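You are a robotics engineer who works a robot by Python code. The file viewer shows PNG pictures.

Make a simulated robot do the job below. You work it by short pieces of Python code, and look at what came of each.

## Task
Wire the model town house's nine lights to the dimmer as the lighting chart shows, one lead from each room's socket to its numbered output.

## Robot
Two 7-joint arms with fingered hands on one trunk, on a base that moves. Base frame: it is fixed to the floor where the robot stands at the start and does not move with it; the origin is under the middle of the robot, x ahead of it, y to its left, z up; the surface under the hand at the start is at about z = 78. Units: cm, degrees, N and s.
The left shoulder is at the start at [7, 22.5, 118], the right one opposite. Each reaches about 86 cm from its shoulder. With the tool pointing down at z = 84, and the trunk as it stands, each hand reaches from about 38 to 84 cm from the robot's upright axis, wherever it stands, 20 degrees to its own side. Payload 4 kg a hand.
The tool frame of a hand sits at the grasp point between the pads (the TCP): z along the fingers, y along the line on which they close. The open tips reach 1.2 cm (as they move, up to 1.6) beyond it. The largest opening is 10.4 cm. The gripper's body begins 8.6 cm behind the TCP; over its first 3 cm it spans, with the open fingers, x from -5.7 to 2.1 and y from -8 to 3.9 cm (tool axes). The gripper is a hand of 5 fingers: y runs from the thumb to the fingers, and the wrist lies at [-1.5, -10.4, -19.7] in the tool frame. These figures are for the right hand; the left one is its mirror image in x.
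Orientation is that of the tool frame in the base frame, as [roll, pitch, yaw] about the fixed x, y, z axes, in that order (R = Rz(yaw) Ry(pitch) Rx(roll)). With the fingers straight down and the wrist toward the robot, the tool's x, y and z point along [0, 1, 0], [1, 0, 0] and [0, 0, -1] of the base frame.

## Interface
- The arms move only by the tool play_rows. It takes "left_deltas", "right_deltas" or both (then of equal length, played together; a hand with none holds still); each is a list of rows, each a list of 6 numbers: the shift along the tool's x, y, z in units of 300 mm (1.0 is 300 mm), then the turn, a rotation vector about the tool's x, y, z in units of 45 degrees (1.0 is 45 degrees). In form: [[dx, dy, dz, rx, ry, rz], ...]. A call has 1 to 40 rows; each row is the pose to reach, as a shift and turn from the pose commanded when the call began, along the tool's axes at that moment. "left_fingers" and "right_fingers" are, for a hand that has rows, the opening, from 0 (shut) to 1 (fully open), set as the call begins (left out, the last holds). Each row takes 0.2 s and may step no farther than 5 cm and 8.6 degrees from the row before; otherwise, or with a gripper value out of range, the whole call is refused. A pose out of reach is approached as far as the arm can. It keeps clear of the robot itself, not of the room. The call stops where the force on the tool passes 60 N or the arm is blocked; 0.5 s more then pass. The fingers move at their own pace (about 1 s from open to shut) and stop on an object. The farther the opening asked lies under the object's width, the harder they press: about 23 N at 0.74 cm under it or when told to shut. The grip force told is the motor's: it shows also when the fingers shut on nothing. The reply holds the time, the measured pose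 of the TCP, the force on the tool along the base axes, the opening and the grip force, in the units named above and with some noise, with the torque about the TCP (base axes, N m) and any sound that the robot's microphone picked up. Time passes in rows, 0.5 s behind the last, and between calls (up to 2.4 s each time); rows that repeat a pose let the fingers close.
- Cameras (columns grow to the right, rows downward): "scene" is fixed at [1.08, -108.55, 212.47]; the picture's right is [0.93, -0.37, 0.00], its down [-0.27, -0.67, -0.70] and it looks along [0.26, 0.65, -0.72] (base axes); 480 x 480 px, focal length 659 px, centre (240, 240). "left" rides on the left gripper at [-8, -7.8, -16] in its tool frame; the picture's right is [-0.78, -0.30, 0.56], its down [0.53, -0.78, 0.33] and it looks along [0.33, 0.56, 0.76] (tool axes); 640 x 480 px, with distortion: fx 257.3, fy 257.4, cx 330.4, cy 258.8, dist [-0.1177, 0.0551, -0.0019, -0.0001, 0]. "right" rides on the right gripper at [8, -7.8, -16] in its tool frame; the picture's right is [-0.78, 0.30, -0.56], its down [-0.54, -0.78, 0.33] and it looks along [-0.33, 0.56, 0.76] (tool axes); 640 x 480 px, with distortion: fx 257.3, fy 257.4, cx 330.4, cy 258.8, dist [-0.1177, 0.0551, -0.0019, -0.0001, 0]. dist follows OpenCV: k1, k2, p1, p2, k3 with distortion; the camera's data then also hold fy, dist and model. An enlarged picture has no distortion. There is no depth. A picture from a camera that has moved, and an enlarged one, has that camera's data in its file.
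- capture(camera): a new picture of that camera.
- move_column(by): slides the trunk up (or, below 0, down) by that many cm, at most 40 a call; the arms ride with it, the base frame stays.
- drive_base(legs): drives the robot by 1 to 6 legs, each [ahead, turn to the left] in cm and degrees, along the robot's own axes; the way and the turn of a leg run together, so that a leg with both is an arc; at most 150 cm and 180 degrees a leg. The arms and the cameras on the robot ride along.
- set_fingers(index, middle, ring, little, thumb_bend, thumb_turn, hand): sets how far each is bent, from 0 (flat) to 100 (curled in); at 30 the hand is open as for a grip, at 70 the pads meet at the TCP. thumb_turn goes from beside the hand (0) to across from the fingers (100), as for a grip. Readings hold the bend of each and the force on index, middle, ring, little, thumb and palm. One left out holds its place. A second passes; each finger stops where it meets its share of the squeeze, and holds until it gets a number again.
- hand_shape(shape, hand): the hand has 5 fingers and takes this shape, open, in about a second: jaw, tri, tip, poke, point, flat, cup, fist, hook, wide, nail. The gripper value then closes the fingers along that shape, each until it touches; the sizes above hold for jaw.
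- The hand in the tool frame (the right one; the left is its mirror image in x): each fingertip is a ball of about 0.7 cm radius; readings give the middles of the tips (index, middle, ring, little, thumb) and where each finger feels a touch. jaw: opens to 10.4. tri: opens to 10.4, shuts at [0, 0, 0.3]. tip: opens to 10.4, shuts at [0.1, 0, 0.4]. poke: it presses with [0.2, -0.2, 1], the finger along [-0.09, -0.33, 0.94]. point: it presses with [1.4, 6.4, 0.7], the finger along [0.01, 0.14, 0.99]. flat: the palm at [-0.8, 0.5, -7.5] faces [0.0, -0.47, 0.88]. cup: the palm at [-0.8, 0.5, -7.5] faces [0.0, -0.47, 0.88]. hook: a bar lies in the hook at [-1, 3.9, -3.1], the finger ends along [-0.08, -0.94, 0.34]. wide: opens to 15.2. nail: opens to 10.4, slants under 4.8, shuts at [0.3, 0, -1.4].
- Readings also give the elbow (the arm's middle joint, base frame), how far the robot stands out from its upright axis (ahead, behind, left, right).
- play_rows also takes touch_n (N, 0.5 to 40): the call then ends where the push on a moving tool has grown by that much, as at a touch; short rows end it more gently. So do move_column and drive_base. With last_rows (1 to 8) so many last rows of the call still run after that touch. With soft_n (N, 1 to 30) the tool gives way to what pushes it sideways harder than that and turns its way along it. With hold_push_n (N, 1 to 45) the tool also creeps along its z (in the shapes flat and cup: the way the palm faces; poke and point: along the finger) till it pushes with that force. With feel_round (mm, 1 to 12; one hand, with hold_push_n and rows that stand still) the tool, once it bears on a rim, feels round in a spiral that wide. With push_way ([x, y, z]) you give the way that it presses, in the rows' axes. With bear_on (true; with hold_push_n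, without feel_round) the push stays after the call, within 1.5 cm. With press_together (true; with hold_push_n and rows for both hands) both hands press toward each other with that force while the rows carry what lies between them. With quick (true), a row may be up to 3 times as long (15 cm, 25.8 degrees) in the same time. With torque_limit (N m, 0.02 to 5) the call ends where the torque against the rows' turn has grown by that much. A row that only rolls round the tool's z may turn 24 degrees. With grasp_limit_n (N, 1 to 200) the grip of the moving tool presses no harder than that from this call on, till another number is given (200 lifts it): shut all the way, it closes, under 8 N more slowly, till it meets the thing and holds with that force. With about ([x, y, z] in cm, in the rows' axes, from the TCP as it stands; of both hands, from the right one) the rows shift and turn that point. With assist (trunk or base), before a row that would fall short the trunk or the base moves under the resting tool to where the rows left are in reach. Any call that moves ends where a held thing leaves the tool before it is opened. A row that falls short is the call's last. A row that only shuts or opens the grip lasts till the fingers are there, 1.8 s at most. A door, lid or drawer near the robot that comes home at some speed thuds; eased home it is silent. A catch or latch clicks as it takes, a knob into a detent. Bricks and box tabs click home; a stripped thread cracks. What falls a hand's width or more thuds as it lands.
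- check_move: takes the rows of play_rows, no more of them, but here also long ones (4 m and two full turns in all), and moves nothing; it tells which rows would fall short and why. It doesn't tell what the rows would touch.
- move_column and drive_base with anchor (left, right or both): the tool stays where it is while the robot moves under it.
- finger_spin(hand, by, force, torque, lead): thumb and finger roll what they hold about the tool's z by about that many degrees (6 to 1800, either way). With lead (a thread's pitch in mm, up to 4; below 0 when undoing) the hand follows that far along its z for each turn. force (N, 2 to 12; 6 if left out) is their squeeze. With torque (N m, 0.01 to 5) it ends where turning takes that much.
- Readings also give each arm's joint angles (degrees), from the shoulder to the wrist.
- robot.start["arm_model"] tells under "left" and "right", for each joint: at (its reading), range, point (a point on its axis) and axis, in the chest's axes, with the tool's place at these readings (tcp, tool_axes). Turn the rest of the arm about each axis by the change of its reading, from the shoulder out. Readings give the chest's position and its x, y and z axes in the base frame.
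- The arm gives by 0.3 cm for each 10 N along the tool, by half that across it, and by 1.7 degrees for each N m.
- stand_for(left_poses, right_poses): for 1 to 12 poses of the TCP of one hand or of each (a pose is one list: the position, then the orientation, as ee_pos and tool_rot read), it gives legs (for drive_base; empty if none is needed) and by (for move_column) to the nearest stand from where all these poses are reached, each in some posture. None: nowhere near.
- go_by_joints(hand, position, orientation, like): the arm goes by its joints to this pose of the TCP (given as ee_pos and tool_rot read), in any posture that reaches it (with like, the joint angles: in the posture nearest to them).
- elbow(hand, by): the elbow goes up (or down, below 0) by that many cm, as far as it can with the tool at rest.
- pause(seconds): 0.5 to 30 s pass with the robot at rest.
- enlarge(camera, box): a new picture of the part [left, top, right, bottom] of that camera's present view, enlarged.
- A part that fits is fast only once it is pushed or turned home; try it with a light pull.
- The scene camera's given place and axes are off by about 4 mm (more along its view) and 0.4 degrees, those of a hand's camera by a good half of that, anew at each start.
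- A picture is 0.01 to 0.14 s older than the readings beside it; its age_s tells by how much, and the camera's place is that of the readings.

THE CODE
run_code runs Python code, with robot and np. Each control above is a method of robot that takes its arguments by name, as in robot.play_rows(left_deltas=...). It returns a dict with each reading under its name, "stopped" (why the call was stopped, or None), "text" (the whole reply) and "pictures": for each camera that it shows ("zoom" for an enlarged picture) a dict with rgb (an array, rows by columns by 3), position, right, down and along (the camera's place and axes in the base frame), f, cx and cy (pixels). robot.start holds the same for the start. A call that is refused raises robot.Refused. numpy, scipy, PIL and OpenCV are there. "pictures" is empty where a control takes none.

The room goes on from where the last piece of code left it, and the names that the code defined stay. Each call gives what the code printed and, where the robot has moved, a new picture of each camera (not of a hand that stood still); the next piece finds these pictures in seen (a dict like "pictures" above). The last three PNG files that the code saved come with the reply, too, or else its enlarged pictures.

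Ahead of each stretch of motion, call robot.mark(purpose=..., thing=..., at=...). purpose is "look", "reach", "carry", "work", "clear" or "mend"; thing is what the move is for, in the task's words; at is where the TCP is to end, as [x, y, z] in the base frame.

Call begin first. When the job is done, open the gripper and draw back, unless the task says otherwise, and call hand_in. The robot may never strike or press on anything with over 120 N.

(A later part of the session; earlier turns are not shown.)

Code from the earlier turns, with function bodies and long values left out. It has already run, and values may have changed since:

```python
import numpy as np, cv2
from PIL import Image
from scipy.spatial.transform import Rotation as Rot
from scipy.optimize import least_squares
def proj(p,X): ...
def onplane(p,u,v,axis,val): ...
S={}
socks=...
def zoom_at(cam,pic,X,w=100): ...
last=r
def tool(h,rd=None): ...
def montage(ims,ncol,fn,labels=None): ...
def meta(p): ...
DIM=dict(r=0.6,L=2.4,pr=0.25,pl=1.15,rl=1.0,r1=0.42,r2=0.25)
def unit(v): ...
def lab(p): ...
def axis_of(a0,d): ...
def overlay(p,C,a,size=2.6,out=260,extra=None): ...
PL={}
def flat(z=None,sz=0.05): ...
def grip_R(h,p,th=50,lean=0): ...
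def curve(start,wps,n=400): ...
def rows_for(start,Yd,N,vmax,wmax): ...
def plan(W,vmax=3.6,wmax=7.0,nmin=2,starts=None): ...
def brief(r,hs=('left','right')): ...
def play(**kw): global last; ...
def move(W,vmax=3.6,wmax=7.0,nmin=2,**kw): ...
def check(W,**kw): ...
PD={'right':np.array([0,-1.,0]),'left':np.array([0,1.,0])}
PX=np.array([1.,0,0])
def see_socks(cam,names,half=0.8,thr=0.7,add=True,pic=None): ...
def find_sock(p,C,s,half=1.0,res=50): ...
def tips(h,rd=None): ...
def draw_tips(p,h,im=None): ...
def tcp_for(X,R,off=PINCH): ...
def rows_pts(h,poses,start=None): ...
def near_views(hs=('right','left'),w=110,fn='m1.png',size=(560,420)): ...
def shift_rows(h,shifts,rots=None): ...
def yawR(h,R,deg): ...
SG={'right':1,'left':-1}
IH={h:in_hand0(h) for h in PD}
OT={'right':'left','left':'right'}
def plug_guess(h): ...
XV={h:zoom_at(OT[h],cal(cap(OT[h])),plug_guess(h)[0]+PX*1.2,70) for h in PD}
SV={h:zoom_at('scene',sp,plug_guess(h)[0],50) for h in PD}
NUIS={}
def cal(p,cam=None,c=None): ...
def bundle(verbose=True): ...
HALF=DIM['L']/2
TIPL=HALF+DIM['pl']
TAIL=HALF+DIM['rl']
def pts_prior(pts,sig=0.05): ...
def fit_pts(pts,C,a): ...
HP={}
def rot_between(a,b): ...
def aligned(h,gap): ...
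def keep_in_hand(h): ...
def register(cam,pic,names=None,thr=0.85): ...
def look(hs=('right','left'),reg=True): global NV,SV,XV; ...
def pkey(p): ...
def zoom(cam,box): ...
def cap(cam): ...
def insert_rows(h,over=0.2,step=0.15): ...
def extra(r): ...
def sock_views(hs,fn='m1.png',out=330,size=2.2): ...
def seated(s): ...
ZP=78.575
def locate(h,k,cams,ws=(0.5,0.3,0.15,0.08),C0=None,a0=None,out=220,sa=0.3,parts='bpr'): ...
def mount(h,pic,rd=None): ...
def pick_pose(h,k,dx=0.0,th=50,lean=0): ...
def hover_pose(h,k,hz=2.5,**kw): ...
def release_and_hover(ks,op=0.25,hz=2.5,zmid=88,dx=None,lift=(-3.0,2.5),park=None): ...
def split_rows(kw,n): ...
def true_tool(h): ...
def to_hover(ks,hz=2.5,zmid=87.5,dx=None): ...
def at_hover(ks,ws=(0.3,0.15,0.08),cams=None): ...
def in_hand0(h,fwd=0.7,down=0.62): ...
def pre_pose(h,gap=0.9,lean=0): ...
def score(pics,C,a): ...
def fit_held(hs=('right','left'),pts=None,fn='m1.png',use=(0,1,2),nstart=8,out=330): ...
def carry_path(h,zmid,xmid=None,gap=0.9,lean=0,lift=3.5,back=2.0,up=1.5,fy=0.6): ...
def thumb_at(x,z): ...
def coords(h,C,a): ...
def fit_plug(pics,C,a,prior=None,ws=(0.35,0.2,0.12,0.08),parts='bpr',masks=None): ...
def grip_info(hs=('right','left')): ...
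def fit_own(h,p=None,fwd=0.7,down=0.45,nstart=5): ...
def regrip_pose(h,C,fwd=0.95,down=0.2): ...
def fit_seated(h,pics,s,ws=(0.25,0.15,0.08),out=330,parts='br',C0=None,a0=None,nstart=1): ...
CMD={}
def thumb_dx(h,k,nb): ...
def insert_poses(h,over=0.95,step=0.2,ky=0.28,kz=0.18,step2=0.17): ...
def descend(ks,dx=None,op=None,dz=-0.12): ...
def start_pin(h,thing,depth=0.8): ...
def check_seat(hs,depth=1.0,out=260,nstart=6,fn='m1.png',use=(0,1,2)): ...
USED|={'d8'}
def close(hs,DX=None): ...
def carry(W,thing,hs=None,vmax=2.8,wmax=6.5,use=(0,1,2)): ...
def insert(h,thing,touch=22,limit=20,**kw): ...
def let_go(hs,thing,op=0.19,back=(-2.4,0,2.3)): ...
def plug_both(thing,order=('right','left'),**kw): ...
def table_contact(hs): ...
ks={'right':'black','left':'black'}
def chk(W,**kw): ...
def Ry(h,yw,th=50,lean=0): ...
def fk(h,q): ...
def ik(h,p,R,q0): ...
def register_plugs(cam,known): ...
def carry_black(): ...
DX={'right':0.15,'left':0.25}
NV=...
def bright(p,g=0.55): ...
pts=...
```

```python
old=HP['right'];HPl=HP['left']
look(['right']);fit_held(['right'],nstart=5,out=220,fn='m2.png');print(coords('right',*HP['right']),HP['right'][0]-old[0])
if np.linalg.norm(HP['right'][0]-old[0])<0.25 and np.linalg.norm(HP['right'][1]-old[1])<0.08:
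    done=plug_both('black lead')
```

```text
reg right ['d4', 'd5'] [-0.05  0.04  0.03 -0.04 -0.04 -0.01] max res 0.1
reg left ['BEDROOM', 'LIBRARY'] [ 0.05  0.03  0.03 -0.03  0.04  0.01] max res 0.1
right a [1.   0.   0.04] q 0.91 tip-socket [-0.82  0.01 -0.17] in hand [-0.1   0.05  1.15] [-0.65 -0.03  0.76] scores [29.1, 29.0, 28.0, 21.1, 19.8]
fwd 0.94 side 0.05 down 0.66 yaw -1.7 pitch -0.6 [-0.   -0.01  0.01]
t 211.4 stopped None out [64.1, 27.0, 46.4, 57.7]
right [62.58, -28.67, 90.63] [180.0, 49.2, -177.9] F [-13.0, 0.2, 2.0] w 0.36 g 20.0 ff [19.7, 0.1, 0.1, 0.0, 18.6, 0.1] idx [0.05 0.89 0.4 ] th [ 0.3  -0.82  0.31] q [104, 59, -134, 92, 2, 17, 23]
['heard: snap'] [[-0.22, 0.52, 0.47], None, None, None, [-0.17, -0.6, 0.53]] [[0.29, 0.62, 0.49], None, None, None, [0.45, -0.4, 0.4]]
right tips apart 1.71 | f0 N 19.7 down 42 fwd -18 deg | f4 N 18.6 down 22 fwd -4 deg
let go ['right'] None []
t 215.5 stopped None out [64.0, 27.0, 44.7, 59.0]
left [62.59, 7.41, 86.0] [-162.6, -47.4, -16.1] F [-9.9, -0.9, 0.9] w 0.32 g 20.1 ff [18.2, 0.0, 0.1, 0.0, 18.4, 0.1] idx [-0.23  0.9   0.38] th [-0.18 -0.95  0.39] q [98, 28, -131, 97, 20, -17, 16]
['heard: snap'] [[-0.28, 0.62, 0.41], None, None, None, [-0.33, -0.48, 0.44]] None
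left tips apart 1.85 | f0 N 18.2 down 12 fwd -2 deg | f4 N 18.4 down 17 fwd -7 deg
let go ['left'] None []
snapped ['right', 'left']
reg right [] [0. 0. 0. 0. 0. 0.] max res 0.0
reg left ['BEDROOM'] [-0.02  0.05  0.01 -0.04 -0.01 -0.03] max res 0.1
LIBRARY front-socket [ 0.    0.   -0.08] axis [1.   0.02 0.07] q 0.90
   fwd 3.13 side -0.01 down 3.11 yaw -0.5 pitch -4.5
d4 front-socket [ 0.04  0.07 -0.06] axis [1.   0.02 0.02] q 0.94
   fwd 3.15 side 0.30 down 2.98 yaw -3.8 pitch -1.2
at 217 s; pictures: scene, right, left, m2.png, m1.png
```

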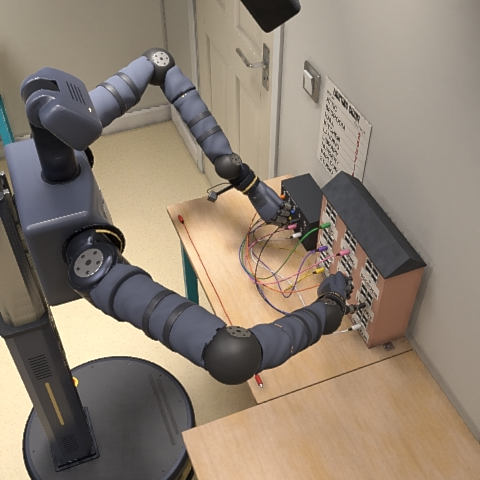

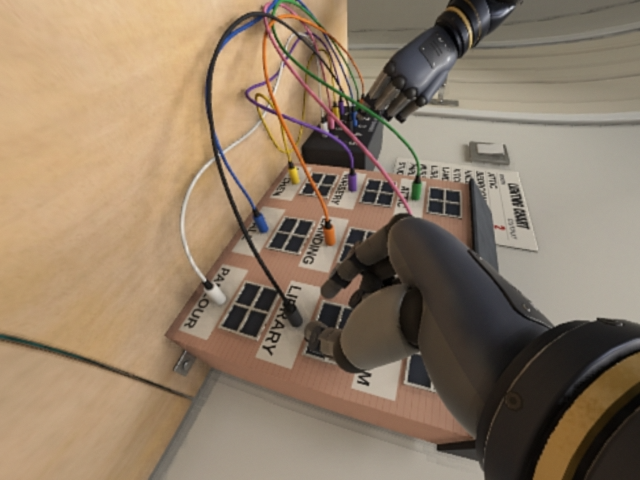

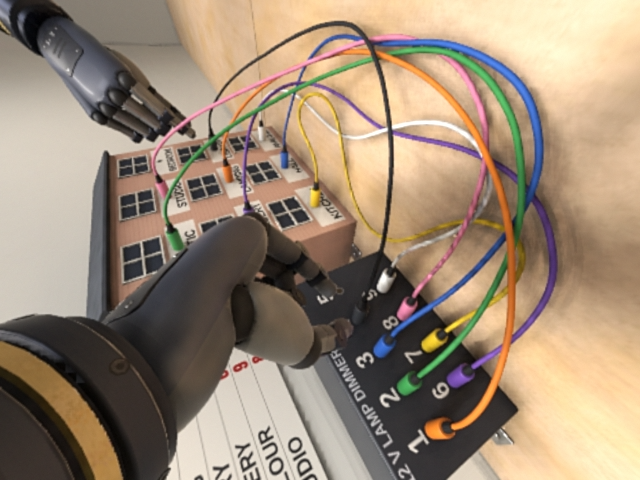

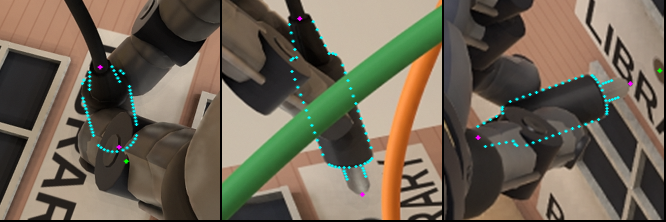

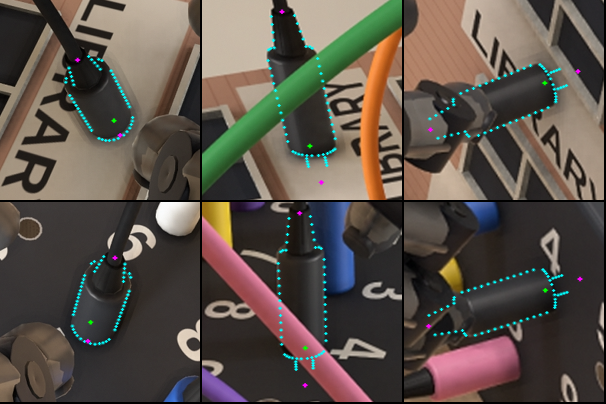

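```python
ims=locate('right','red',['scene'],ws=(0.4,0.25,0.15,0.08))+locate('left','red',['scene'],ws=(0.4,0.25,0.15,0.08));montage(ims,4,'m1.png')
print(last['right_joint angles'],last['left_joint angles'])
ks={'right':'red','left':'red'};W0=to_hover(ks)
W0['left'][0]=(np.array([48,16.5,90.]),W0['left'][0][1]);print(W0['right'][0][0],W0['left'][0][0])
print('L',chk({'left':W0['left']+[pick_pose('left','red')]},vmax=3.6))
good=[]
for m,yw,th in [(W0['right'][0][0],50,50),((50,-30,90),55,50),((50,-30,90),55,56),((52,-30,90),62,58),((52,-30,90),50,45),((52,-30,88),65,50)]:
    W=dict(W0);W['right']=[(np.array(m,float),Ry('right',yw,th))]+W0['right'][1:]
    t=chk({'right':W['right']+[pick_pose('right','red')]},vmax=3.6);print(m,yw,th,t[:120])
    if t.startswith('every'): good.append(W)
```

```text
right red [ 35.79 -32.17  78.57] [ 0. -1.  0.] moved [-0.02  0.   -0.  ] q 1.00
left red [35.58 26.52 78.57] [-0.04  1.   -0.  ] moved [-0.25 -0.05 -0.  ] q 1.00
[113.2, 63.2, -140.6, 99.9, -1.0, 13.7, 25.9] [102.3, 30.1, -131.7, 104.3, 18.5, -22.1, 18.5]
[ 46.42 -29.85  91.33] [48.  16.5 90. ]
L every row is in reach
[ 46.42 -29.85  91.33] 50 50 right hand would fall short: row 10, 11, 12 (row 10: joint 4 at its end (1 is at the shoulder); short by 1.6 cm and 5.0 
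(50, -30, 90) 55 50 every row is in reach
(50, -30, 90) 55 56 every row is in reach
(52, -30, 90) 62 58 every row is in reach
(52, -30, 90) 50 45 every row is in reach
(52, -30, 88) 65 50 every row is in reach
at 217 s; pictures: scene, m1.png
```

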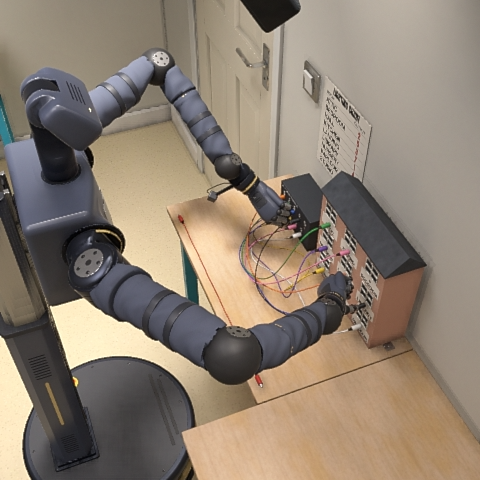

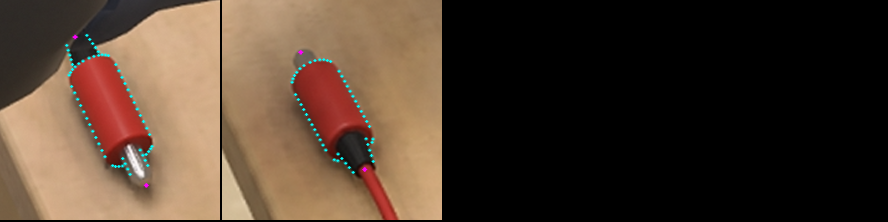

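```python
TG={'right':'BEDROOM','left':'d5'}
for h in PD: IH[h]=in_hand0(h,0.85,0.52)
def carry_path(h,zmid,xmid=None,gap=0.9,lean=0,lift=3.5,back=2.0,up=1.5,fy=0.6,start=None,fr=0.42):
    p1,R1=pre_pose(h,gap,lean);p0,R0=start or tool(h);ang=np.degrees(Rot.from_matrix(R1@R0.T).magnitude())
    return [(p0+[0.3,0,lift*0.6],yawR(h,R0,2)),(np.array([xmid,(1-fy)*p0[1]+fy*p1[1],zmid]),yawR(h,R1,-fr*ang)),(p1+[-back,0,up],yawR(h,R1,-6)),(p1,R1)]
def carry_red(st=None):
    st=st or {h:None for h in PD}
    return {'right':carry_path('right',92,50,up=0.0,back=2.5,lift=3.5,fy=0.5,start=st['right']),'left':carry_path('left',92,49,up=2.5,back=2.0,lift=3.5,fy=0.55,lean=-12,start=st['left'])}
W=good[0];pk={h:pick_pose(h,'red') for h in PD};Wc=carry_red(pk)
kw1=plan({h:W[h]+[pk[h]] for h in PD},vmax=4.5,wmax=8);kw2=plan(Wc,vmax=4.0,wmax=8,starts=pk)
allr={}
for h in PD:
    p0,R0=pk[h];ps=[(p0+R0@np.array(x[:3])*30,R0@Rot.from_rotvec(np.radians(np.array(x[3:])*45)).as_matrix()) for x in kw2[h+'_deltas']]
    ps.append((ps[-1][0]+[2.9,0,0],ps[-1][1]));allr[h+'_deltas']=kw1[h+'_deltas']+rows_pts(h,ps)
t=robot.check_move(**allr)['text'];print(len(allr['left_deltas']),t.split('left fingertips')[0][:600])
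robot.mark(purpose='reach',thing='red lead',at=pk['right'][0].tolist())
if t.startswith('every'):
    r=move(W,vmax=3.6,left_fingers=0.155,right_fingers=0.155);brief(r);extra(r)
    register_plugs('left',[PL['left','red'],(S['d1']-PX*HALF,PX)]);register_plugs('right',[PL['right','red'],seated('PARLOUR'),seated('LANDING')])
    ims=[]
    for h in PD:
        C,a=PL[h,'red'];ims.append(overlay(cal(zoom_at(h,cal(cap(h)),C,100)),C,a));print(h,pick_pose(h,'red')[0]-true_tool(h)[0])
    montage(ims,2,'m1.png')
```

```text
32 every row is in reach

t 221.4 stopped None out [45.9, 27.0, 39.9, 54.2]
left [35.83, 25.73, 81.54] [-180.0, -50.2, 92.7] F [0.5, 0.3, 0.3] w 1.53 g 0.0 ff [0.1, 0.0, 0.1, 0.0, 0.0, 0.0] idx [-0.15  1.42  0.42] th [-0.03 -1.54  0.34] q [86, 20, -140, 129, 42, -114, 109]
right [35.85, -31.37, 81.51] [-179.5, 49.7, 90.4] F [0.2, -0.1, 0.3] w 1.7 g 0.0 ff [0.0, 0.0, 0.0, 0.1, 0.1, 0.0] idx [0.01 1.46 0.41] th [-0.02 -1.63  0.26] q [25, 52, -74, 133, -16, -116, 46]
[] None None
  lm [35.58 26.52 78.57] [ 0.11 -0.02  0.07] 1.0
  lm [63.14 17.74 85.18] [ 0.03 -0.12  0.14] 0.96
reg left [ 0.09  0.07  0.06 -0.05  0.05  0.04]
  lm [ 35.79 -32.17  78.57] [-0.05 -0.03  0.04] 1.0
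  lm [ 63.14 -28.62  81.38] [0.   0.01 0.02] 0.92
  lm [ 63.14 -18.61  89.79] [-0.04 -0.05  0.29] 0.75
reg right [-0.02 -0.04  0.04 -0.01 -0.01  0.02]
right [-0.04  0.27 -2.56]
left [ 0.08 -0.02 -2.54]
at 221 s; pictures: scene, right, left, m1.png
```

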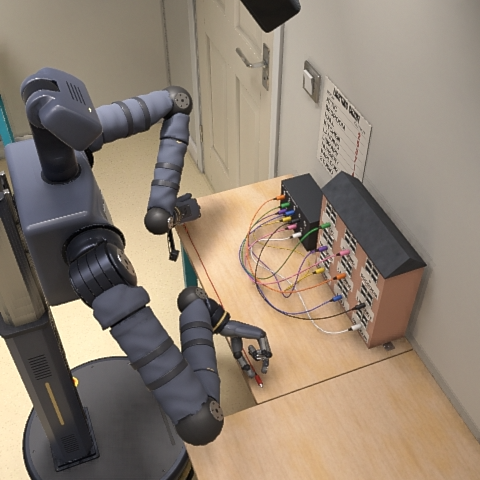

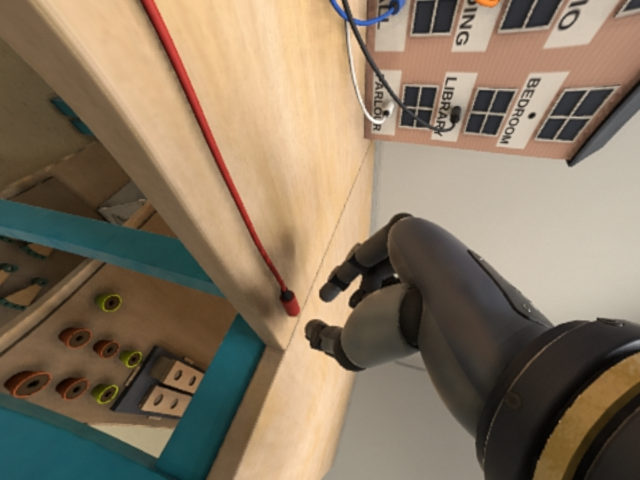

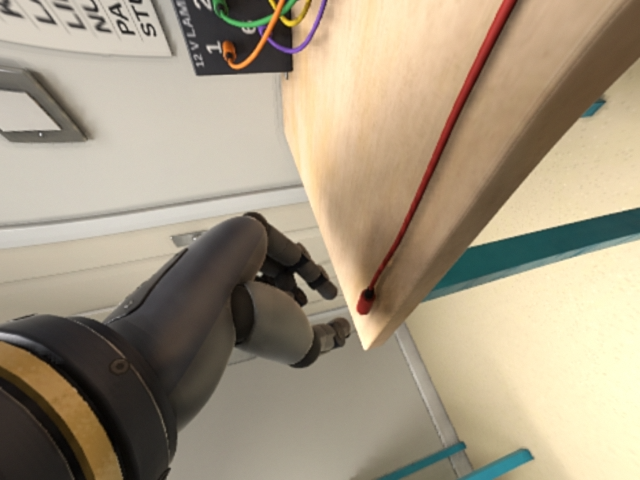

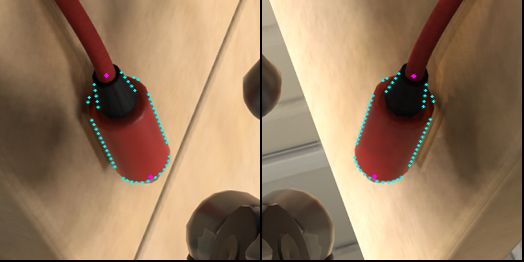

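```python
print(last['right_elbow'],last['left_elbow'],last['chest position'])
def look(hs=('right','left'),reg=True):
    global NV,XV,SV
    pics={h:cap(h) for h in PD};sp=cal(cap('scene'))
    if reg:
        for h in PD: register2(h,pics[h])
    NV={h:zoom_at(h,cal(pics[h]),plug_guess(h)[0],110) for h in hs}
    XV={h:zoom_at(OT[h],cal(pics[OT[h]]),plug_guess(h)[0],80) for h in hs}
    SV={h:zoom_at('scene',sp,plug_guess(h)[0],50) for h in hs}
def register2(cam,pic):
    key=pkey(pic);NUIS[key]=np.zeros(6);q0=cal(pic);got=[]
    for s in socks:
        C=S[s] if s not in USED else S[s]-PX*HALF
        if (C-q0['position'])@q0['along']<2: continue
        u,v=proj(q0,C)
        if not(25<u<615 and 25<v<455): continue
        if s not in USED:
            z=zoom_at(cam,q0,C,100);uv,sc,X=find_sock(cal(z),S[s],s,0.5)
            if sc>0.85: got.append((s,S[s],meta(z),uv,0.015))
        elif np.linalg.norm(C-q0['position'])<34:
            z=zoom_at(cam,q0,C,100);q=cal(z);d=unit(C-q['position']);a=unit([1,0,0.03])
            C2,a2,qq=fit_plug([q],C,a,prior=lambda C_,a_:list((a_-a)/0.04)+[((C_-C)@d)/0.05],ws=(0.25,0.12,0.07),parts='br')
            if qq>0.93 and score([q],C2,a2)>11: got.append((s,S[s]-[0,0,0.02],meta(z),proj(q,C2+a2*HALF),0.05))
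    def res(n):
        NUIS[key]=n;out=[n/0.1]
        for s,X,z,uv,sg in got:
            c=cal(z);out.append((proj(c,X)-uv)/c['f']*((X-c['position'])@c['along'])/sg)
        return np.concatenate(out)
    sol=least_squares(res,np.zeros(6),loss='soft_l1',f_scale=1.5);NUIS[key]=sol.x
    print('reg',cam,[g[0] for g in got],sol.x,'max res %.1f'%(np.abs(sol.fun[6:]).max() if got else 0))
if last['right_elbow'][2]>92:
    DX={'right':0.1,'left':0.05}
    r=descend(ks,dx=DX,dz=0.02);print(last['right_elbow'])
    t=chk(carry_red(),vmax=3.2);print(t)
    if t.startswith('every') and table_contact(list(ks)) and close(list(ks),DX):
        for h in PD: IH[h]=in_hand0(h,0.9,0.54)
        carry(carry_red(),'red lead',vmax=3.2);print(last['right_elbow'])
    else: NV=near_views()
```

```text
[16.78, -46.87, 97.88] [38.6, 32.68, 114.13] [0.13, -0.01, 117.63]
t 223.4 stopped None out [45.8, 27.0, 39.4, 53.5]
right [35.98, -31.2, 79.03] [179.5, 49.9, 89.7] F [0.4, -0.5, 1.5] w 1.7 g 0.0 ff [0.9, 0.0, 0.0, 0.1, 0.7, 0.0] idx [0.04 1.43 0.39] th [ 0.04 -1.63  0.26] q [23, 50, -75, 129, -19, -113, 48]
left [35.69, 25.63, 79.16] [-180.0, -50.1, 91.9] F [0.5, -0.1, 0.0] w 1.53 g 0.0 ff [0.1, 0.0, 0.1, 0.0, 0.0, 0.1] idx [-0.15  1.42  0.42] th [-0.03 -1.54  0.34] q [83, 19, -141, 125, 39, -113, 109]
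[] None [[0.27, 1.54, 1.21], None, None, None, [0.23, -2.0, 1.17]]
[16.56, -46.73, 97.33]
every row is in reach
t 224.4 stopped None out [45.8, 27.0, 39.3, 53.5]
right [36.0, -31.18, 78.97] [179.4, 50.4, 89.7] F [1.3, 0.1, 3.0] w 0.94 g 5.7 ff [6.7, 0.1, 0.1, 0.0, 4.4, 0.0] idx [0.12 1.05 0.42] th [ 0.   -1.18  0.17] q [23, 50, -75, 128, -20, -114, 48]
left [35.76, 25.74, 79.09] [179.7, -50.2, 92.3] F [0.6, 0.1, 3.7] w 0.61 g 5.9 ff [8.6, 0.0, 0.0, 0.1, 5.3, 0.0] idx [-0.17  0.92  0.39] th [-0.03 -1.12  0.23] q [83, 19, -141, 125, 39, -113, 109]
right tips apart 2.23 | f0 N 6.7 down 53 fwd 42 deg | f4 N 4.4 down 22 fwd 4 deg
left tips apart 2.04 | f0 N 8.6 down 57 fwd 49 deg | f4 N 5.3 down 23 fwd 13 deg
grip ok True
t 228.6 stopped None out [61.9, 27.0, 42.8, 60.3]
right [60.17, -28.53, 98.96] [179.7, 51.4, -178.5] F [-0.4, 0.4, -1.0] w 0.76 g 4.5 ff [3.5, 0.0, 0.0, 0.0, 3.5, 0.0] idx [0.09 0.97 0.36] th [ 0.13 -1.08  0.27] q [65, 72, -69, 103, 108, -32, -95]
left [60.36, 4.03, 85.69] [-161.6, -49.9, -15.9] F [0.3, -0.6, -0.1] w 0.4 g 4.5 ff [4.2, 0.0, 0.0, 0.0, 4.2, 0.0] idx [-0.07  0.88  0.48] th [-0.26 -1.14  0.31] q [96, 25, -129, 101, 11, -27, 24]
[] [[-0.1, 0.54, 0.61], None, None, None, [-0.19, -0.57, 0.55]] [[0.22, 0.59, 0.47], None, None, None, [0.16, -0.5, 0.37]]
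right tips apart 2.05 | f0 N 3.5 down 24 fwd 0 deg | f4 N 3.5 down 9 fwd 6 deg
left tips apart 2.02 | f0 N 4.2 down 17 fwd 13 deg | f4 N 4.2 down 10 fwd 22 deg
reg right ['d5', 'STUDIO', 'LANDING', 'LIBRARY', 'PARLOUR'] [ 0.07 -0.05 -0.07  0.07  0.04  0.02] max res 0.8
numpy/_core/fromnumeric.py:3860: RuntimeWarning: Mean of empty slice.
  return _methods._mean(a, axis=axis, dtype=dtype,
numpy/_core/_methods.py:144: RuntimeWarning: invalid value encountered in scalar divide
  ret = ret.dtype.type(ret / rcount)
reg left ['d7', 'd8', 'd9', 'BEDROOM', 'KITCHEN'] [ 0.09 -0.06  0.03  0.03  0.01 -0.02] max res 1.1
right a [ 1.   -0.    0.05] q 0.97 tip-socket [-0.99  0.1   0.2 ] in hand [-0.11 -0.02  1.08] [-0.67 -0.03  0.74] scores [36.9, 36.8, 28.5, 28.5, 28.1]
left a [1.   0.04 0.06] q 0.89 tip-socket [-1.    0.24  0.07] in hand [ 0.03 -0.08  0.97] [ 0.66 -0.08  0.75] scores [30.8, 30.7, 30.6, 30.6, 27.3]
right fwd 0.90 side -0.02 down 0.60 yaw -1.8 pitch -1.8
left fwd 0.76 side -0.08 down 0.60 yaw -4.3 pitch -1.1
[18.29, -53.16, 113.38]
at 229 s; pictures: scene, right, left, m1.png
```

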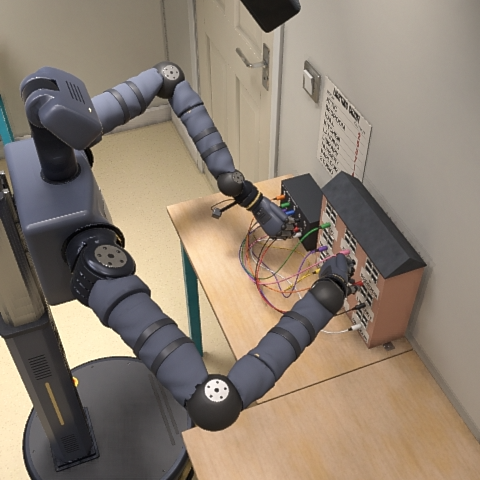

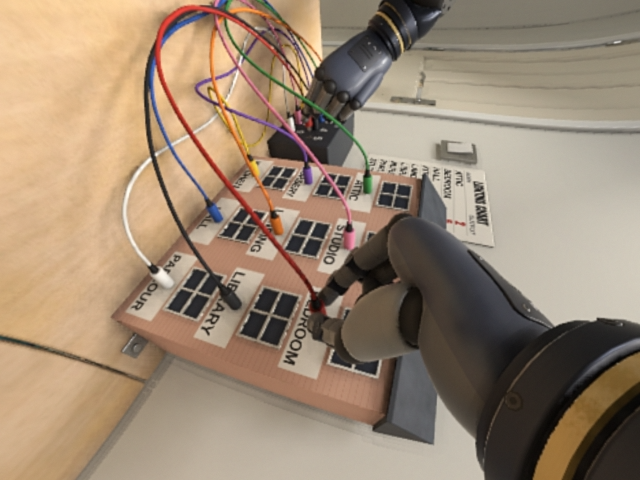

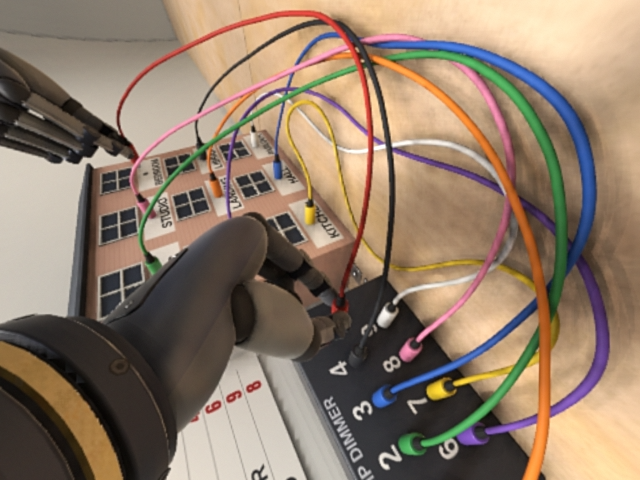

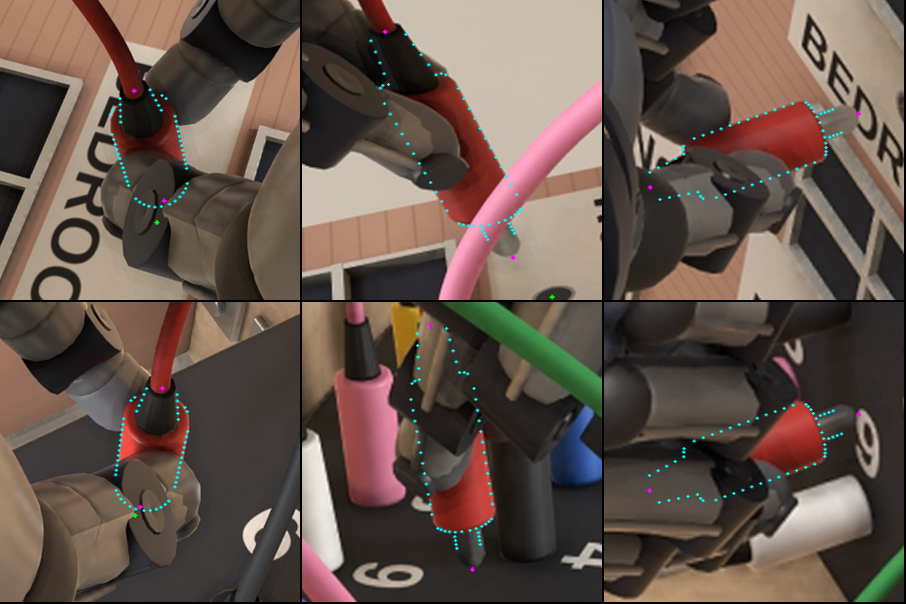

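```python
import warnings;warnings.filterwarnings('ignore')
done=plug_both('red lead')
```

```text
t 230.5 stopped stopped in row 7 (right hand): the held thing left the tool; the commanded pose is now the measured one out [63.4, 27.0, 42.8, 59.6]
right [61.77, -28.73, 98.73] [179.6, 48.6, -178.5] F [-0.6, 0.3, -0.2] w 0.0 g 12.2 ff [0.0, 0.0, 0.0, 0.0, 0.1, 0.1] idx [0.16 0.65 0.46] th [ 0.04 -0.64  0.24] q [66, 68, -69, 98, 109, -37, -95]
['heard: thud', 'stopped in row 7 (right hand): the held thing left the tool; the commanded pose is now the measured one'] [[-0.23, 0.45, 0.46], None, None, None, [-0.17, -0.65, 0.35]] None
right tips apart 1.29
snapped []
reg right ['d5', 'STUDIO', 'LANDING', 'LIBRARY', 'HALL', 'PARLOUR'] [ 0.09 -0.04 -0.03  0.05  0.04  0.01] max res 0.7
reg left ['d6', 'd7', 'd8', 'd9', 'BEDROOM', 'KITCHEN'] [ 0.1  -0.07  0.02  0.01  0.01 -0.04] max res 1.2
BEDROOM front-socket [-0.59 -0.11 -0.29] axis [0.98 0.13 0.16] q 0.73
   fwd 0.86 side -0.16 down 0.98 yaw 5.7 pitch -10.4
at 231 s; pictures: scene, right, m1.png
```

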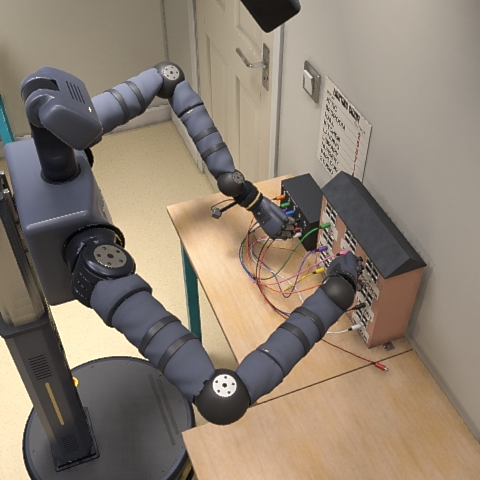

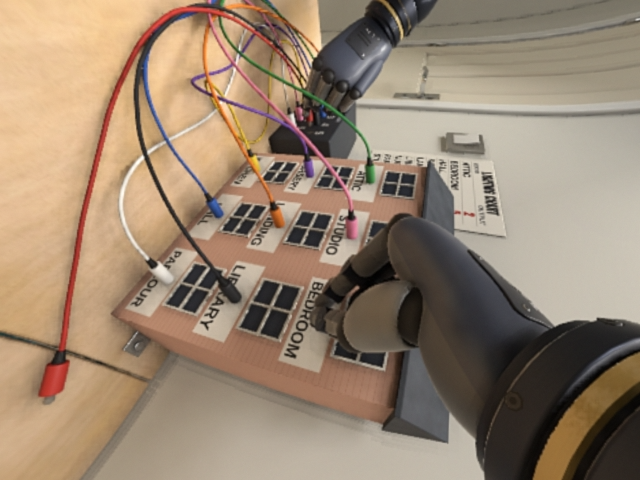

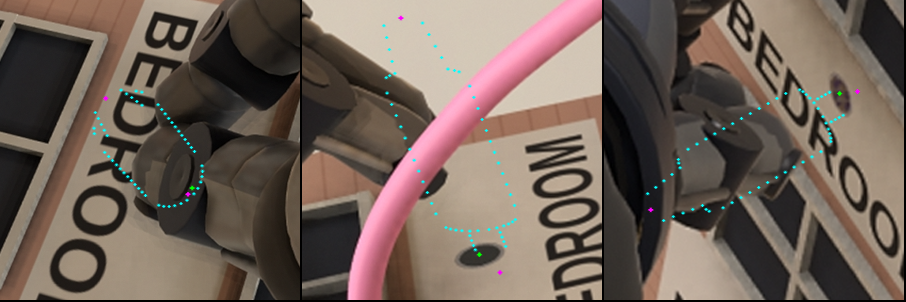

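```python
look(['left']);fit_held(['left'],nstart=10,out=330);print(coords('left',*HP['left']));grip_info(['left'])
```

```text
reg right ['d5', 'STUDIO', 'LANDING', 'LIBRARY', 'HALL', 'PARLOUR'] [ 0.09 -0.04 -0.03  0.05  0.04  0.01] max res 0.7
reg left ['d6', 'd7', 'd8', 'd9', 'ATTIC', 'BEDROOM', 'KITCHEN'] [ 0.13 -0.03  0.04  0.07 -0.01 -0.05] max res 3.0
left a [1.   0.   0.05] q 0.93 tip-socket [-0.99  0.17  0.09] in hand [ 0.08 -0.09  0.95] [ 0.66 -0.04  0.75] scores [31.6, 30.4, 30.3, 30.3, 29.4]
fwd 0.78 side -0.09 down 0.55 yaw -2.2 pitch -1.1
left tips apart 2.18 | f0 N 4.6 down 22 fwd 1 deg | f4 N 4.8 down 12 fwd -6 deg
at 231 s; pictures: m1.png
```

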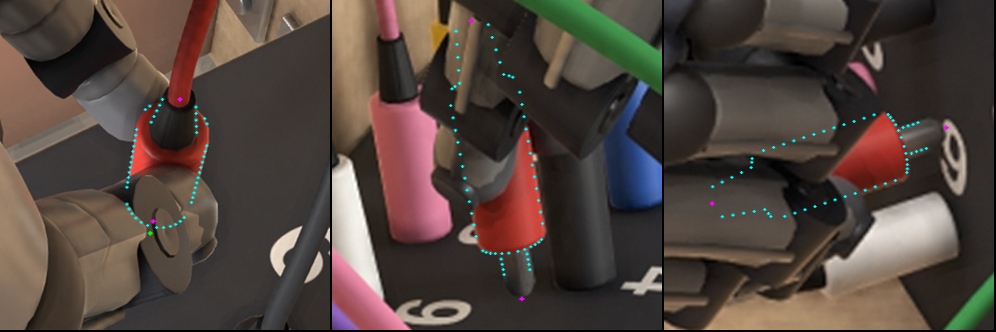

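```python
def insert2(h,thing,ky=0.22,kz=0.07,over=0.95,limit=20,d1=0.42):
    robot.mark(purpose='work',thing=thing,at=aligned(h,-1.0)[0].tolist())
    C,a=HP[h];gap=S[TG[h]][0]-(C+a*TIPL)[0];g1=max(min(gap-0.1,0.25),0.12)
    rows=plan({h:[aligned(h,g1)]},vmax=0.6,wmax=3.5,nmin=2)[h+'_deltas']+rows_pts(h,[aligned(h,g) for g in np.linspace(g1,-d1,4)[1:]])
    pA=aligned(h,-d1);ps=[]
    for g in [-0.7]+list(np.linspace(-0.7,-DIM['pl']-over,5)[1:]):
        p,R=aligned(h,g);ov=max(-g-0.59,0);ps.append((p+ov*np.array([0,-SG[h]*ky,kz]),R))
    rows2=rows_pts(h,ps,start=pA);CMD[h]=true_tool(h)[0]+ps[-1][0]-tool(h)[0]
    r=play(**{h+'_deltas':rows},touch_n=3);brief(r,[h]);extra(r)
    if r['stopped'] is not None or r[h+'_wrist_force'][0]<-2.5: return None
    r=play(**{h+'_deltas':rows2},touch_n=22,grasp_limit_n=limit);brief(r,[h]);extra(r);grip_info([h])
    return 'snap' in r['text']
ok=insert2('left','red lead into output 5');print(ok)
if ok: USED.add('d5');let_go(['left'],'red lead');check_seat(['left'],nstart=3,out=240)
else: look(['left']);fit_held(['left'])
```

```text
t 232.2 stopped None out [63.5, 27.0, 41.5, 59.6]
left [61.63, 3.87, 85.76] [-162.8, -47.1, -15.0] F [-2.4, 0.2, -0.6] w 0.45 g 7.2 ff [5.3, 0.0, 0.1, 0.0, 5.4, 0.0] idx [-0.09  0.93  0.33] th [-0.03 -1.25  0.32] q [99, 23, -132, 97, 17, -22, 24]
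[] [[-0.21, 0.52, 0.49], None, None, None, [-0.19, -0.69, 0.34]] None
t 233.7 stopped None out [64.7, 27.0, 40.9, 59.6]
left [63.2, 3.88, 86.18] [-162.7, -47.3, -15.2] F [-4.2, -3.5, 4.9] w 0.0 g 5.0 ff [9.5, 0.1, 0.1, 0.0, 0.0, 0.0] idx [-0.23  0.51  0.49] th [ 0.   -0.61  0.32] q [99, 22, -132, 94, 18, -19, 23]
[] [[-0.34, 0.2, 0.72], None, None, None, None] None
left tips apart 1.12 | f0 N 9.5 down 37 fwd 19 deg
False
reg right ['STUDIO', 'LANDING', 'LIBRARY', 'PARLOUR'] [ 0.04  0.08  0.01 -0.02  0.01 -0.04] max res 0.9
reg left ['d2', 'd3', 'd7', 'd8', 'd9', 'ATTIC', 'BEDROOM', 'KITCHEN'] [ 0.09 -0.02 -0.    0.01 -0.03 -0.08] max res 1.1
left a [ 1.   -0.08  0.01] q 0.84 tip-socket [ 1.75 -0.04  0.23] in hand [-0.13 -0.11  1.17] [0.67 0.03 0.74] scores [9.4, 8.8, 8.3, 8.3, 7.8]
at 234 s; pictures: scene, left, m1.png
```

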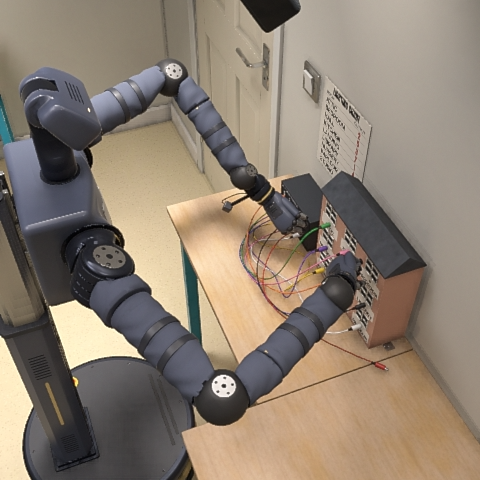

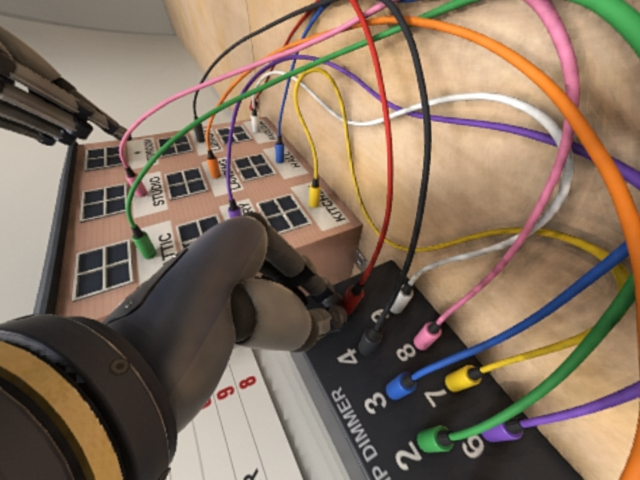

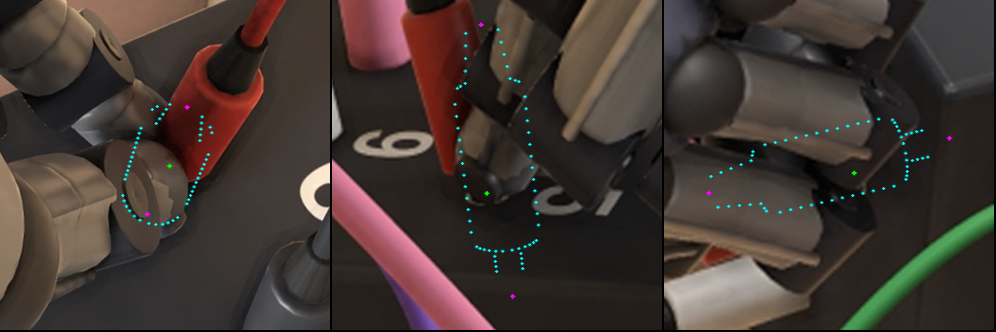

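```python
robot.mark(purpose='mend',thing='red lead into output 5',at=[61.8,4.1,85.2])
r=play(left_deltas=shift_rows('left',[[-0.15,-0.2,0.35],[-0.7,-0.3,0.4],[-1.5,-0.15,0.25]]),left_fingers=0.19);brief(r,['left']);extra(r)
look(['left']);h='left';a0=unit([1,0.0,0.17]);C0=S['d5']+[0.42,0,0]-a0*TIPL
C,a,im=fit_seated(h,[cal(NV[h]),cal(XV[h]),cal(SV[h])],'d5',C0=C0,a0=a0,nstart=12,out=330,parts='bpr');montage(im,3,'m1.png');HP[h]=(C,a);print(coords(h,C,a),C+a*TIPL-S['d5'],C-S['d5'])
```

```text
t 234.8 stopped None out [63.5, 27.0, 41.6, 59.6]
left [61.97, 4.06, 86.38] [-162.6, -47.0, -15.0] F [-0.3, 0.6, 0.1] w 1.99 g 0.0 ff [0.0, 0.1, 0.0, 0.0, 0.0, 0.1] idx [-0.01  1.69  0.42] th [ 0.01 -1.81  0.26] q [99, 23, -132, 97, 18, -22, 23]
[] None None
reg right ['STUDIO', 'LANDING', 'LIBRARY', 'PARLOUR'] [ 0.12  0.06  0.07 -0.01  0.05  0.  ] max res 0.7
reg left ['d2', 'd3', 'd6', 'd7', 'd8', 'd9', 'ATTIC', 'BEDROOM', 'KITCHEN'] [ 0.05  0.11 -0.   -0.05  0.03 -0.03] max res 1.2
d5 front-socket [-0.57  0.01 -0.15] axis [ 0.99 -0.07  0.13] q 0.91
fwd 0.81 side 0.15 down 1.29 yaw 0.3 pitch -8.9 [ 0.42 -0.06 -0.03] [-1.73  0.09 -0.3 ]
at 235 s; pictures: scene, left, m1.png
```

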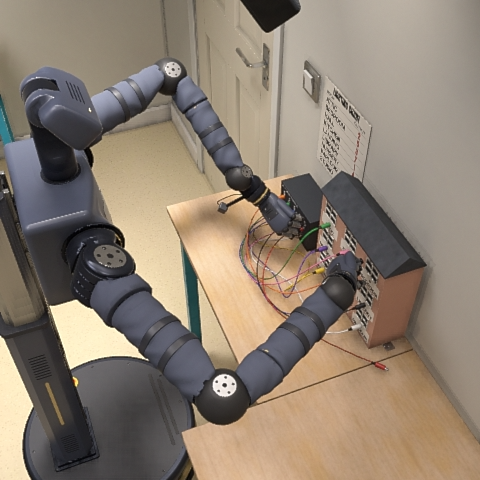

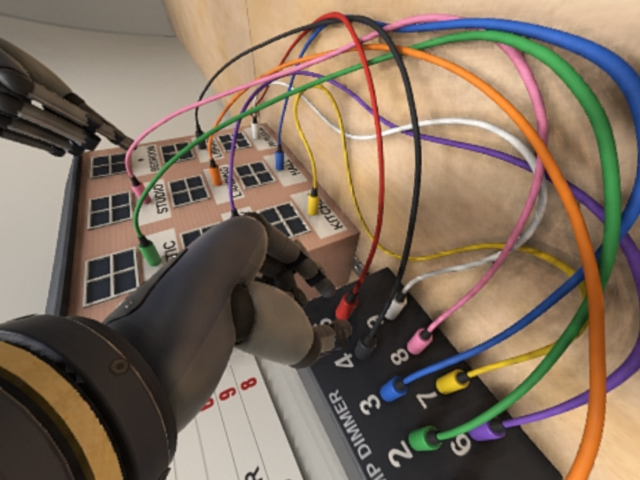

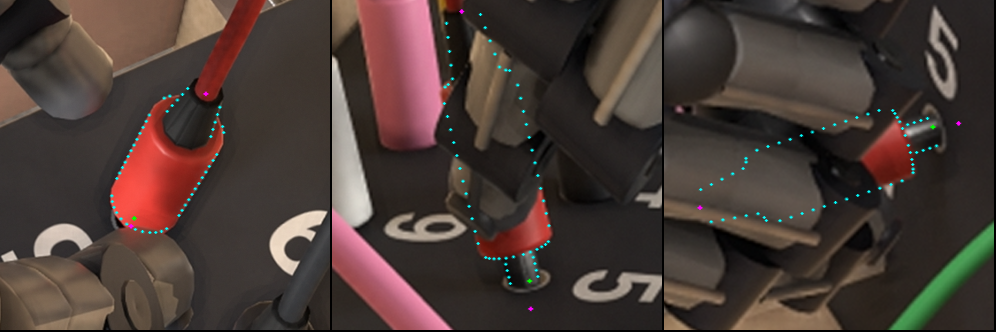

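```python
def choke(h,lean=0,down=0.2,fwd=0.8):
    C,a=HP[h];ax=unit([1,0.5*a[1],0.8*a[2]]);R=grip_R(h,ax,50,lean)
    dn=R@np.array([0.766*SG[h],0,0.643]);return C-fwd*a-down*dn,R
r=play(**plan({'left':[choke('left',-14)]},vmax=0.5,wmax=3.5,nmin=3,starts={'left':true_tool('left')}));brief(r,['left'])
r=play(left_deltas=[[0]*6],left_fingers=0,grasp_limit_n=20);brief(r,['left']);grip_info(['left'])
look(['left'])
C,a,im=fit_seated(h,[cal(NV[h]),cal(XV[h]),cal(SV[h])],'d5',C0=C,a0=a,nstart=8,out=240,parts='bpr');montage(im,3,'m2.png');HP[h]=(C,a);print(coords(h,C,a),C+a*TIPL-S['d5'],C-S['d5'])
if np.abs((C+a*TIPL-S['d5'])[1:]).max()<0.16:
    ok=insert('left','red lead into output 5',ky=0.25,kz=0.12,step2=0.25,limit=22);print(ok)
    if ok: USED.add('d5');let_go(['left'],'red lead');check_seat(['left'],nstart=3,out=240)
    else: check_seat(['left'],0.6,out=300)
```

```text
t 236.3 stopped None out [63.5, 27.0, 42.5, 59.6]
left [61.84, 4.07, 85.04] [-156.4, -53.3, -19.6] F [-0.2, -0.2, -0.3] w 1.98 g 0.1 ff [0.1, 0.1, 0.1, 0.0, 0.0, 0.0] idx [-0.01  1.69  0.42] th [ 0.01 -1.81  0.26] q [93, 25, -127, 98, 6, -31, 23]
t 238.5 stopped None out [63.5, 27.0, 42.5, 59.5]
left [61.85, 4.09, 84.99] [-156.4, -53.4, -19.6] F [1.3, 1.4, 1.7] w 0.55 g 19.7 ff [17.7, 0.0, 0.0, 0.0, 19.7, 0.1] idx [-0.06  0.9   0.41] th [-0.02 -1.08  0.36] q [92, 25, -127, 98, 6, -31, 23]
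left tips apart 1.98 | f0 N 17.7 down -10 fwd -20 deg | f4 N 19.7 down -6 fwd 5 deg
reg right ['STUDIO', 'LANDING', 'LIBRARY', 'PARLOUR'] [ 0.12  0.06  0.07 -0.02  0.05  0.  ] max res 0.7
reg left ['d2', 'd3', 'd6', 'd7', 'd8', 'd9', 'ATTIC', 'BEDROOM', 'KITCHEN'] [ 0.08  0.06  0.01 -0.13  0.07 -0.02] max res 1.0
d5 front-socket [-0.59 -0.04 -0.13] axis [ 0.99 -0.05  0.11] q 0.86
fwd 0.80 side 0.00 down 0.05 yaw 1.1 pitch -0.8 [ 0.41 -0.09 -0.02] [-1.76  0.02 -0.26]
t 241.1 stopped None out [64.0, 27.0, 40.4, 59.6]
left [62.65, 4.12, 85.26] [-159.8, -47.1, -14.7] F [-10.9, -0.4, -0.2] w 0.57 g 21.4 ff [22.5, 0.0, 0.0, 0.1, 22.1, 0.0] idx [-0.18  1.    0.44] th [-0.21 -1.    0.25] q [98, 21, -132, 95, 20, -25, 22]
['heard: snap'] [[-0.08, 0.57, 0.27], None, None, None, [-0.22, -0.54, 0.34]] None
left tips apart 2.00 | f0 N 22.5 down -23 fwd -9 deg | f4 N 22.1 down 8 fwd 8 deg
True
let go ['left'] None []
reg right ['STUDIO', 'LANDING', 'LIBRARY', 'PARLOUR'] [ 0.11  0.06  0.08 -0.02  0.05  0.  ] max res 0.6
reg left ['d2', 'd3', 'd5', 'd6', 'd7', 'd8', 'd9', 'ATTIC', 'BEDROOM', 'KITCHEN'] [ 0.03  0.06  0.03 -0.04 -0.02 -0.07] max res 1.2
d5 front-socket [ 0.   -0.03 -0.03] axis [1.   0.04 0.01] q 0.96
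   fwd 3.07 side 0.43 down 2.22 yaw -1.3 pitch -0.9
at 242 s; pictures: scene, left, m2.png, m1.png
```

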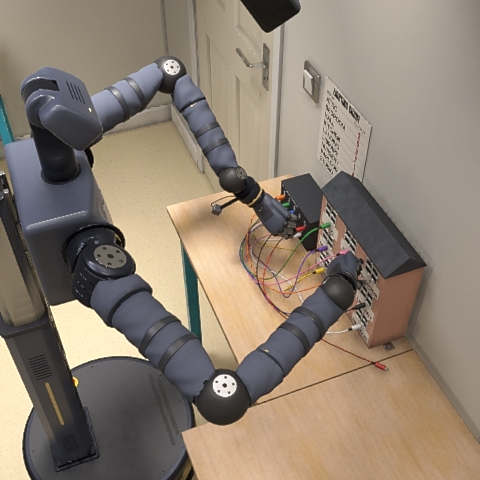

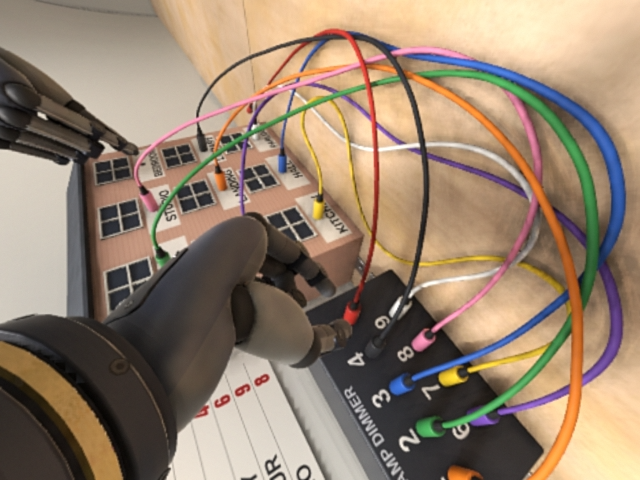

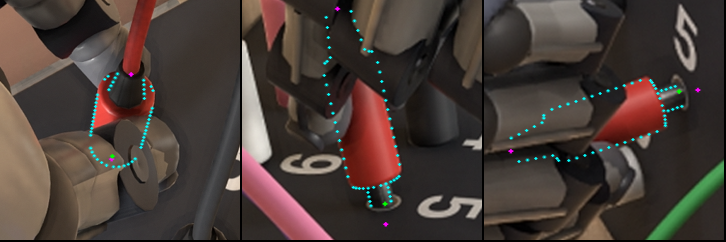

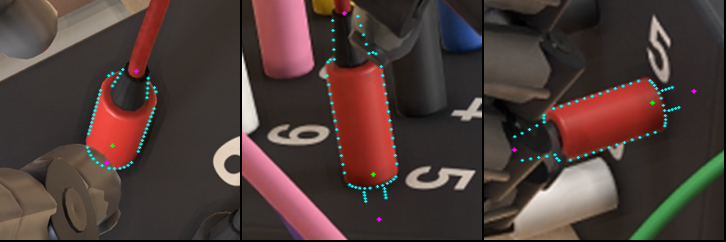

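```python
sp=cal(cap('scene'));rp=cal(cap('right'))
C0=onplane(sp,381,366,2,ZP);tl=onplane(sp,372,362.5,2,ZP);a0=unit(C0-tl);print(C0,a0)
pics=[cal(zoom_at('scene',sp,C0,60)),cal(zoom_at('right',rp,C0,100))]
C,a,q=fit_plug(pics,C0,a0,prior=lambda C,a:[a[2]/0.05,(C[2]-ZP)/0.3],ws=(0.6,0.4,0.25,0.12,0.08));print(C,a,q)
montage([overlay(p,C,a,out=330) for p in pics],2,'m1.png');PL['right','red']=(C,a)
Image.fromarray(zoom('scene',[290,280,430,420])['rgb']).save('m2.png')
print(last['right_joint angles'],tool('right')[0])
```

```text
[ 64.51 -39.25  78.57] [ 0.67 -0.74  0.  ]
[ 64.25 -39.27  78.66] [ 0.63 -0.78 -0.02] 0.9666666666666667
[66.6, 68.5, -68.6, 98.2, 108.9, -37.0, -94.5] [ 61.84 -28.61  98.76]
at 242 s; pictures: m1.png, m2.png
```

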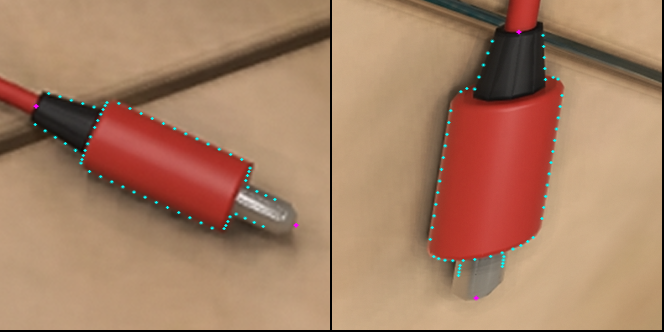

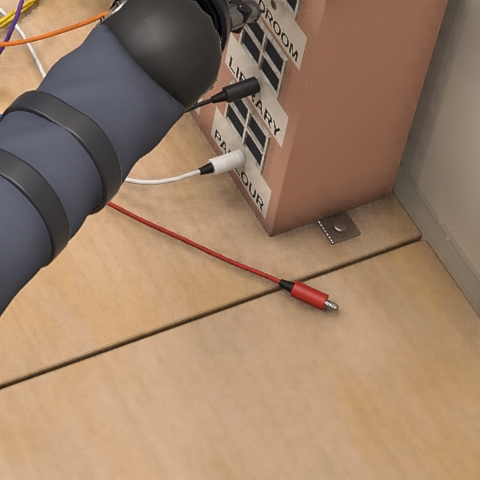

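```python
import inspect
from PIL import Image
sp=cap('scene');Image.fromarray(sp['rgb']).resize((960,960),Image.LANCZOS).save('s.png')
rp=cap('right');Image.fromarray(rp['rgb']).save('r.png')
z=zoom_at('scene',cal(sp),np.array([62,-35,80.]),130)
Image.fromarray(z['rgb']).save('z.png')
print(tool('right'),PL['right','red'],PD,SG,last['right_fingertips'])
```

```text
(array([ 61.84, -28.61,  98.76]), array([[-0.66, -0.03,  0.75],
       [-0.02,  1.  ,  0.02],
       [-0.75,  0.  , -0.66]])) (array([ 64.25, -39.27,  78.66]), array([ 0.63, -0.78, -0.02])) {'right': array([ 0., -1.,  0.]), 'left': array([0., 1., 0.])} {'right': 1, 'left': -1} [[0.26, 0.4, 0.4], [-0.74, -0.24, -5.87], [-2.44, -0.44, -6.45], [-3.71, -0.48, -6.97], [-0.32, -0.23, 0.17]]
at 242 s; pictures: s.png, r.png, z.png
```

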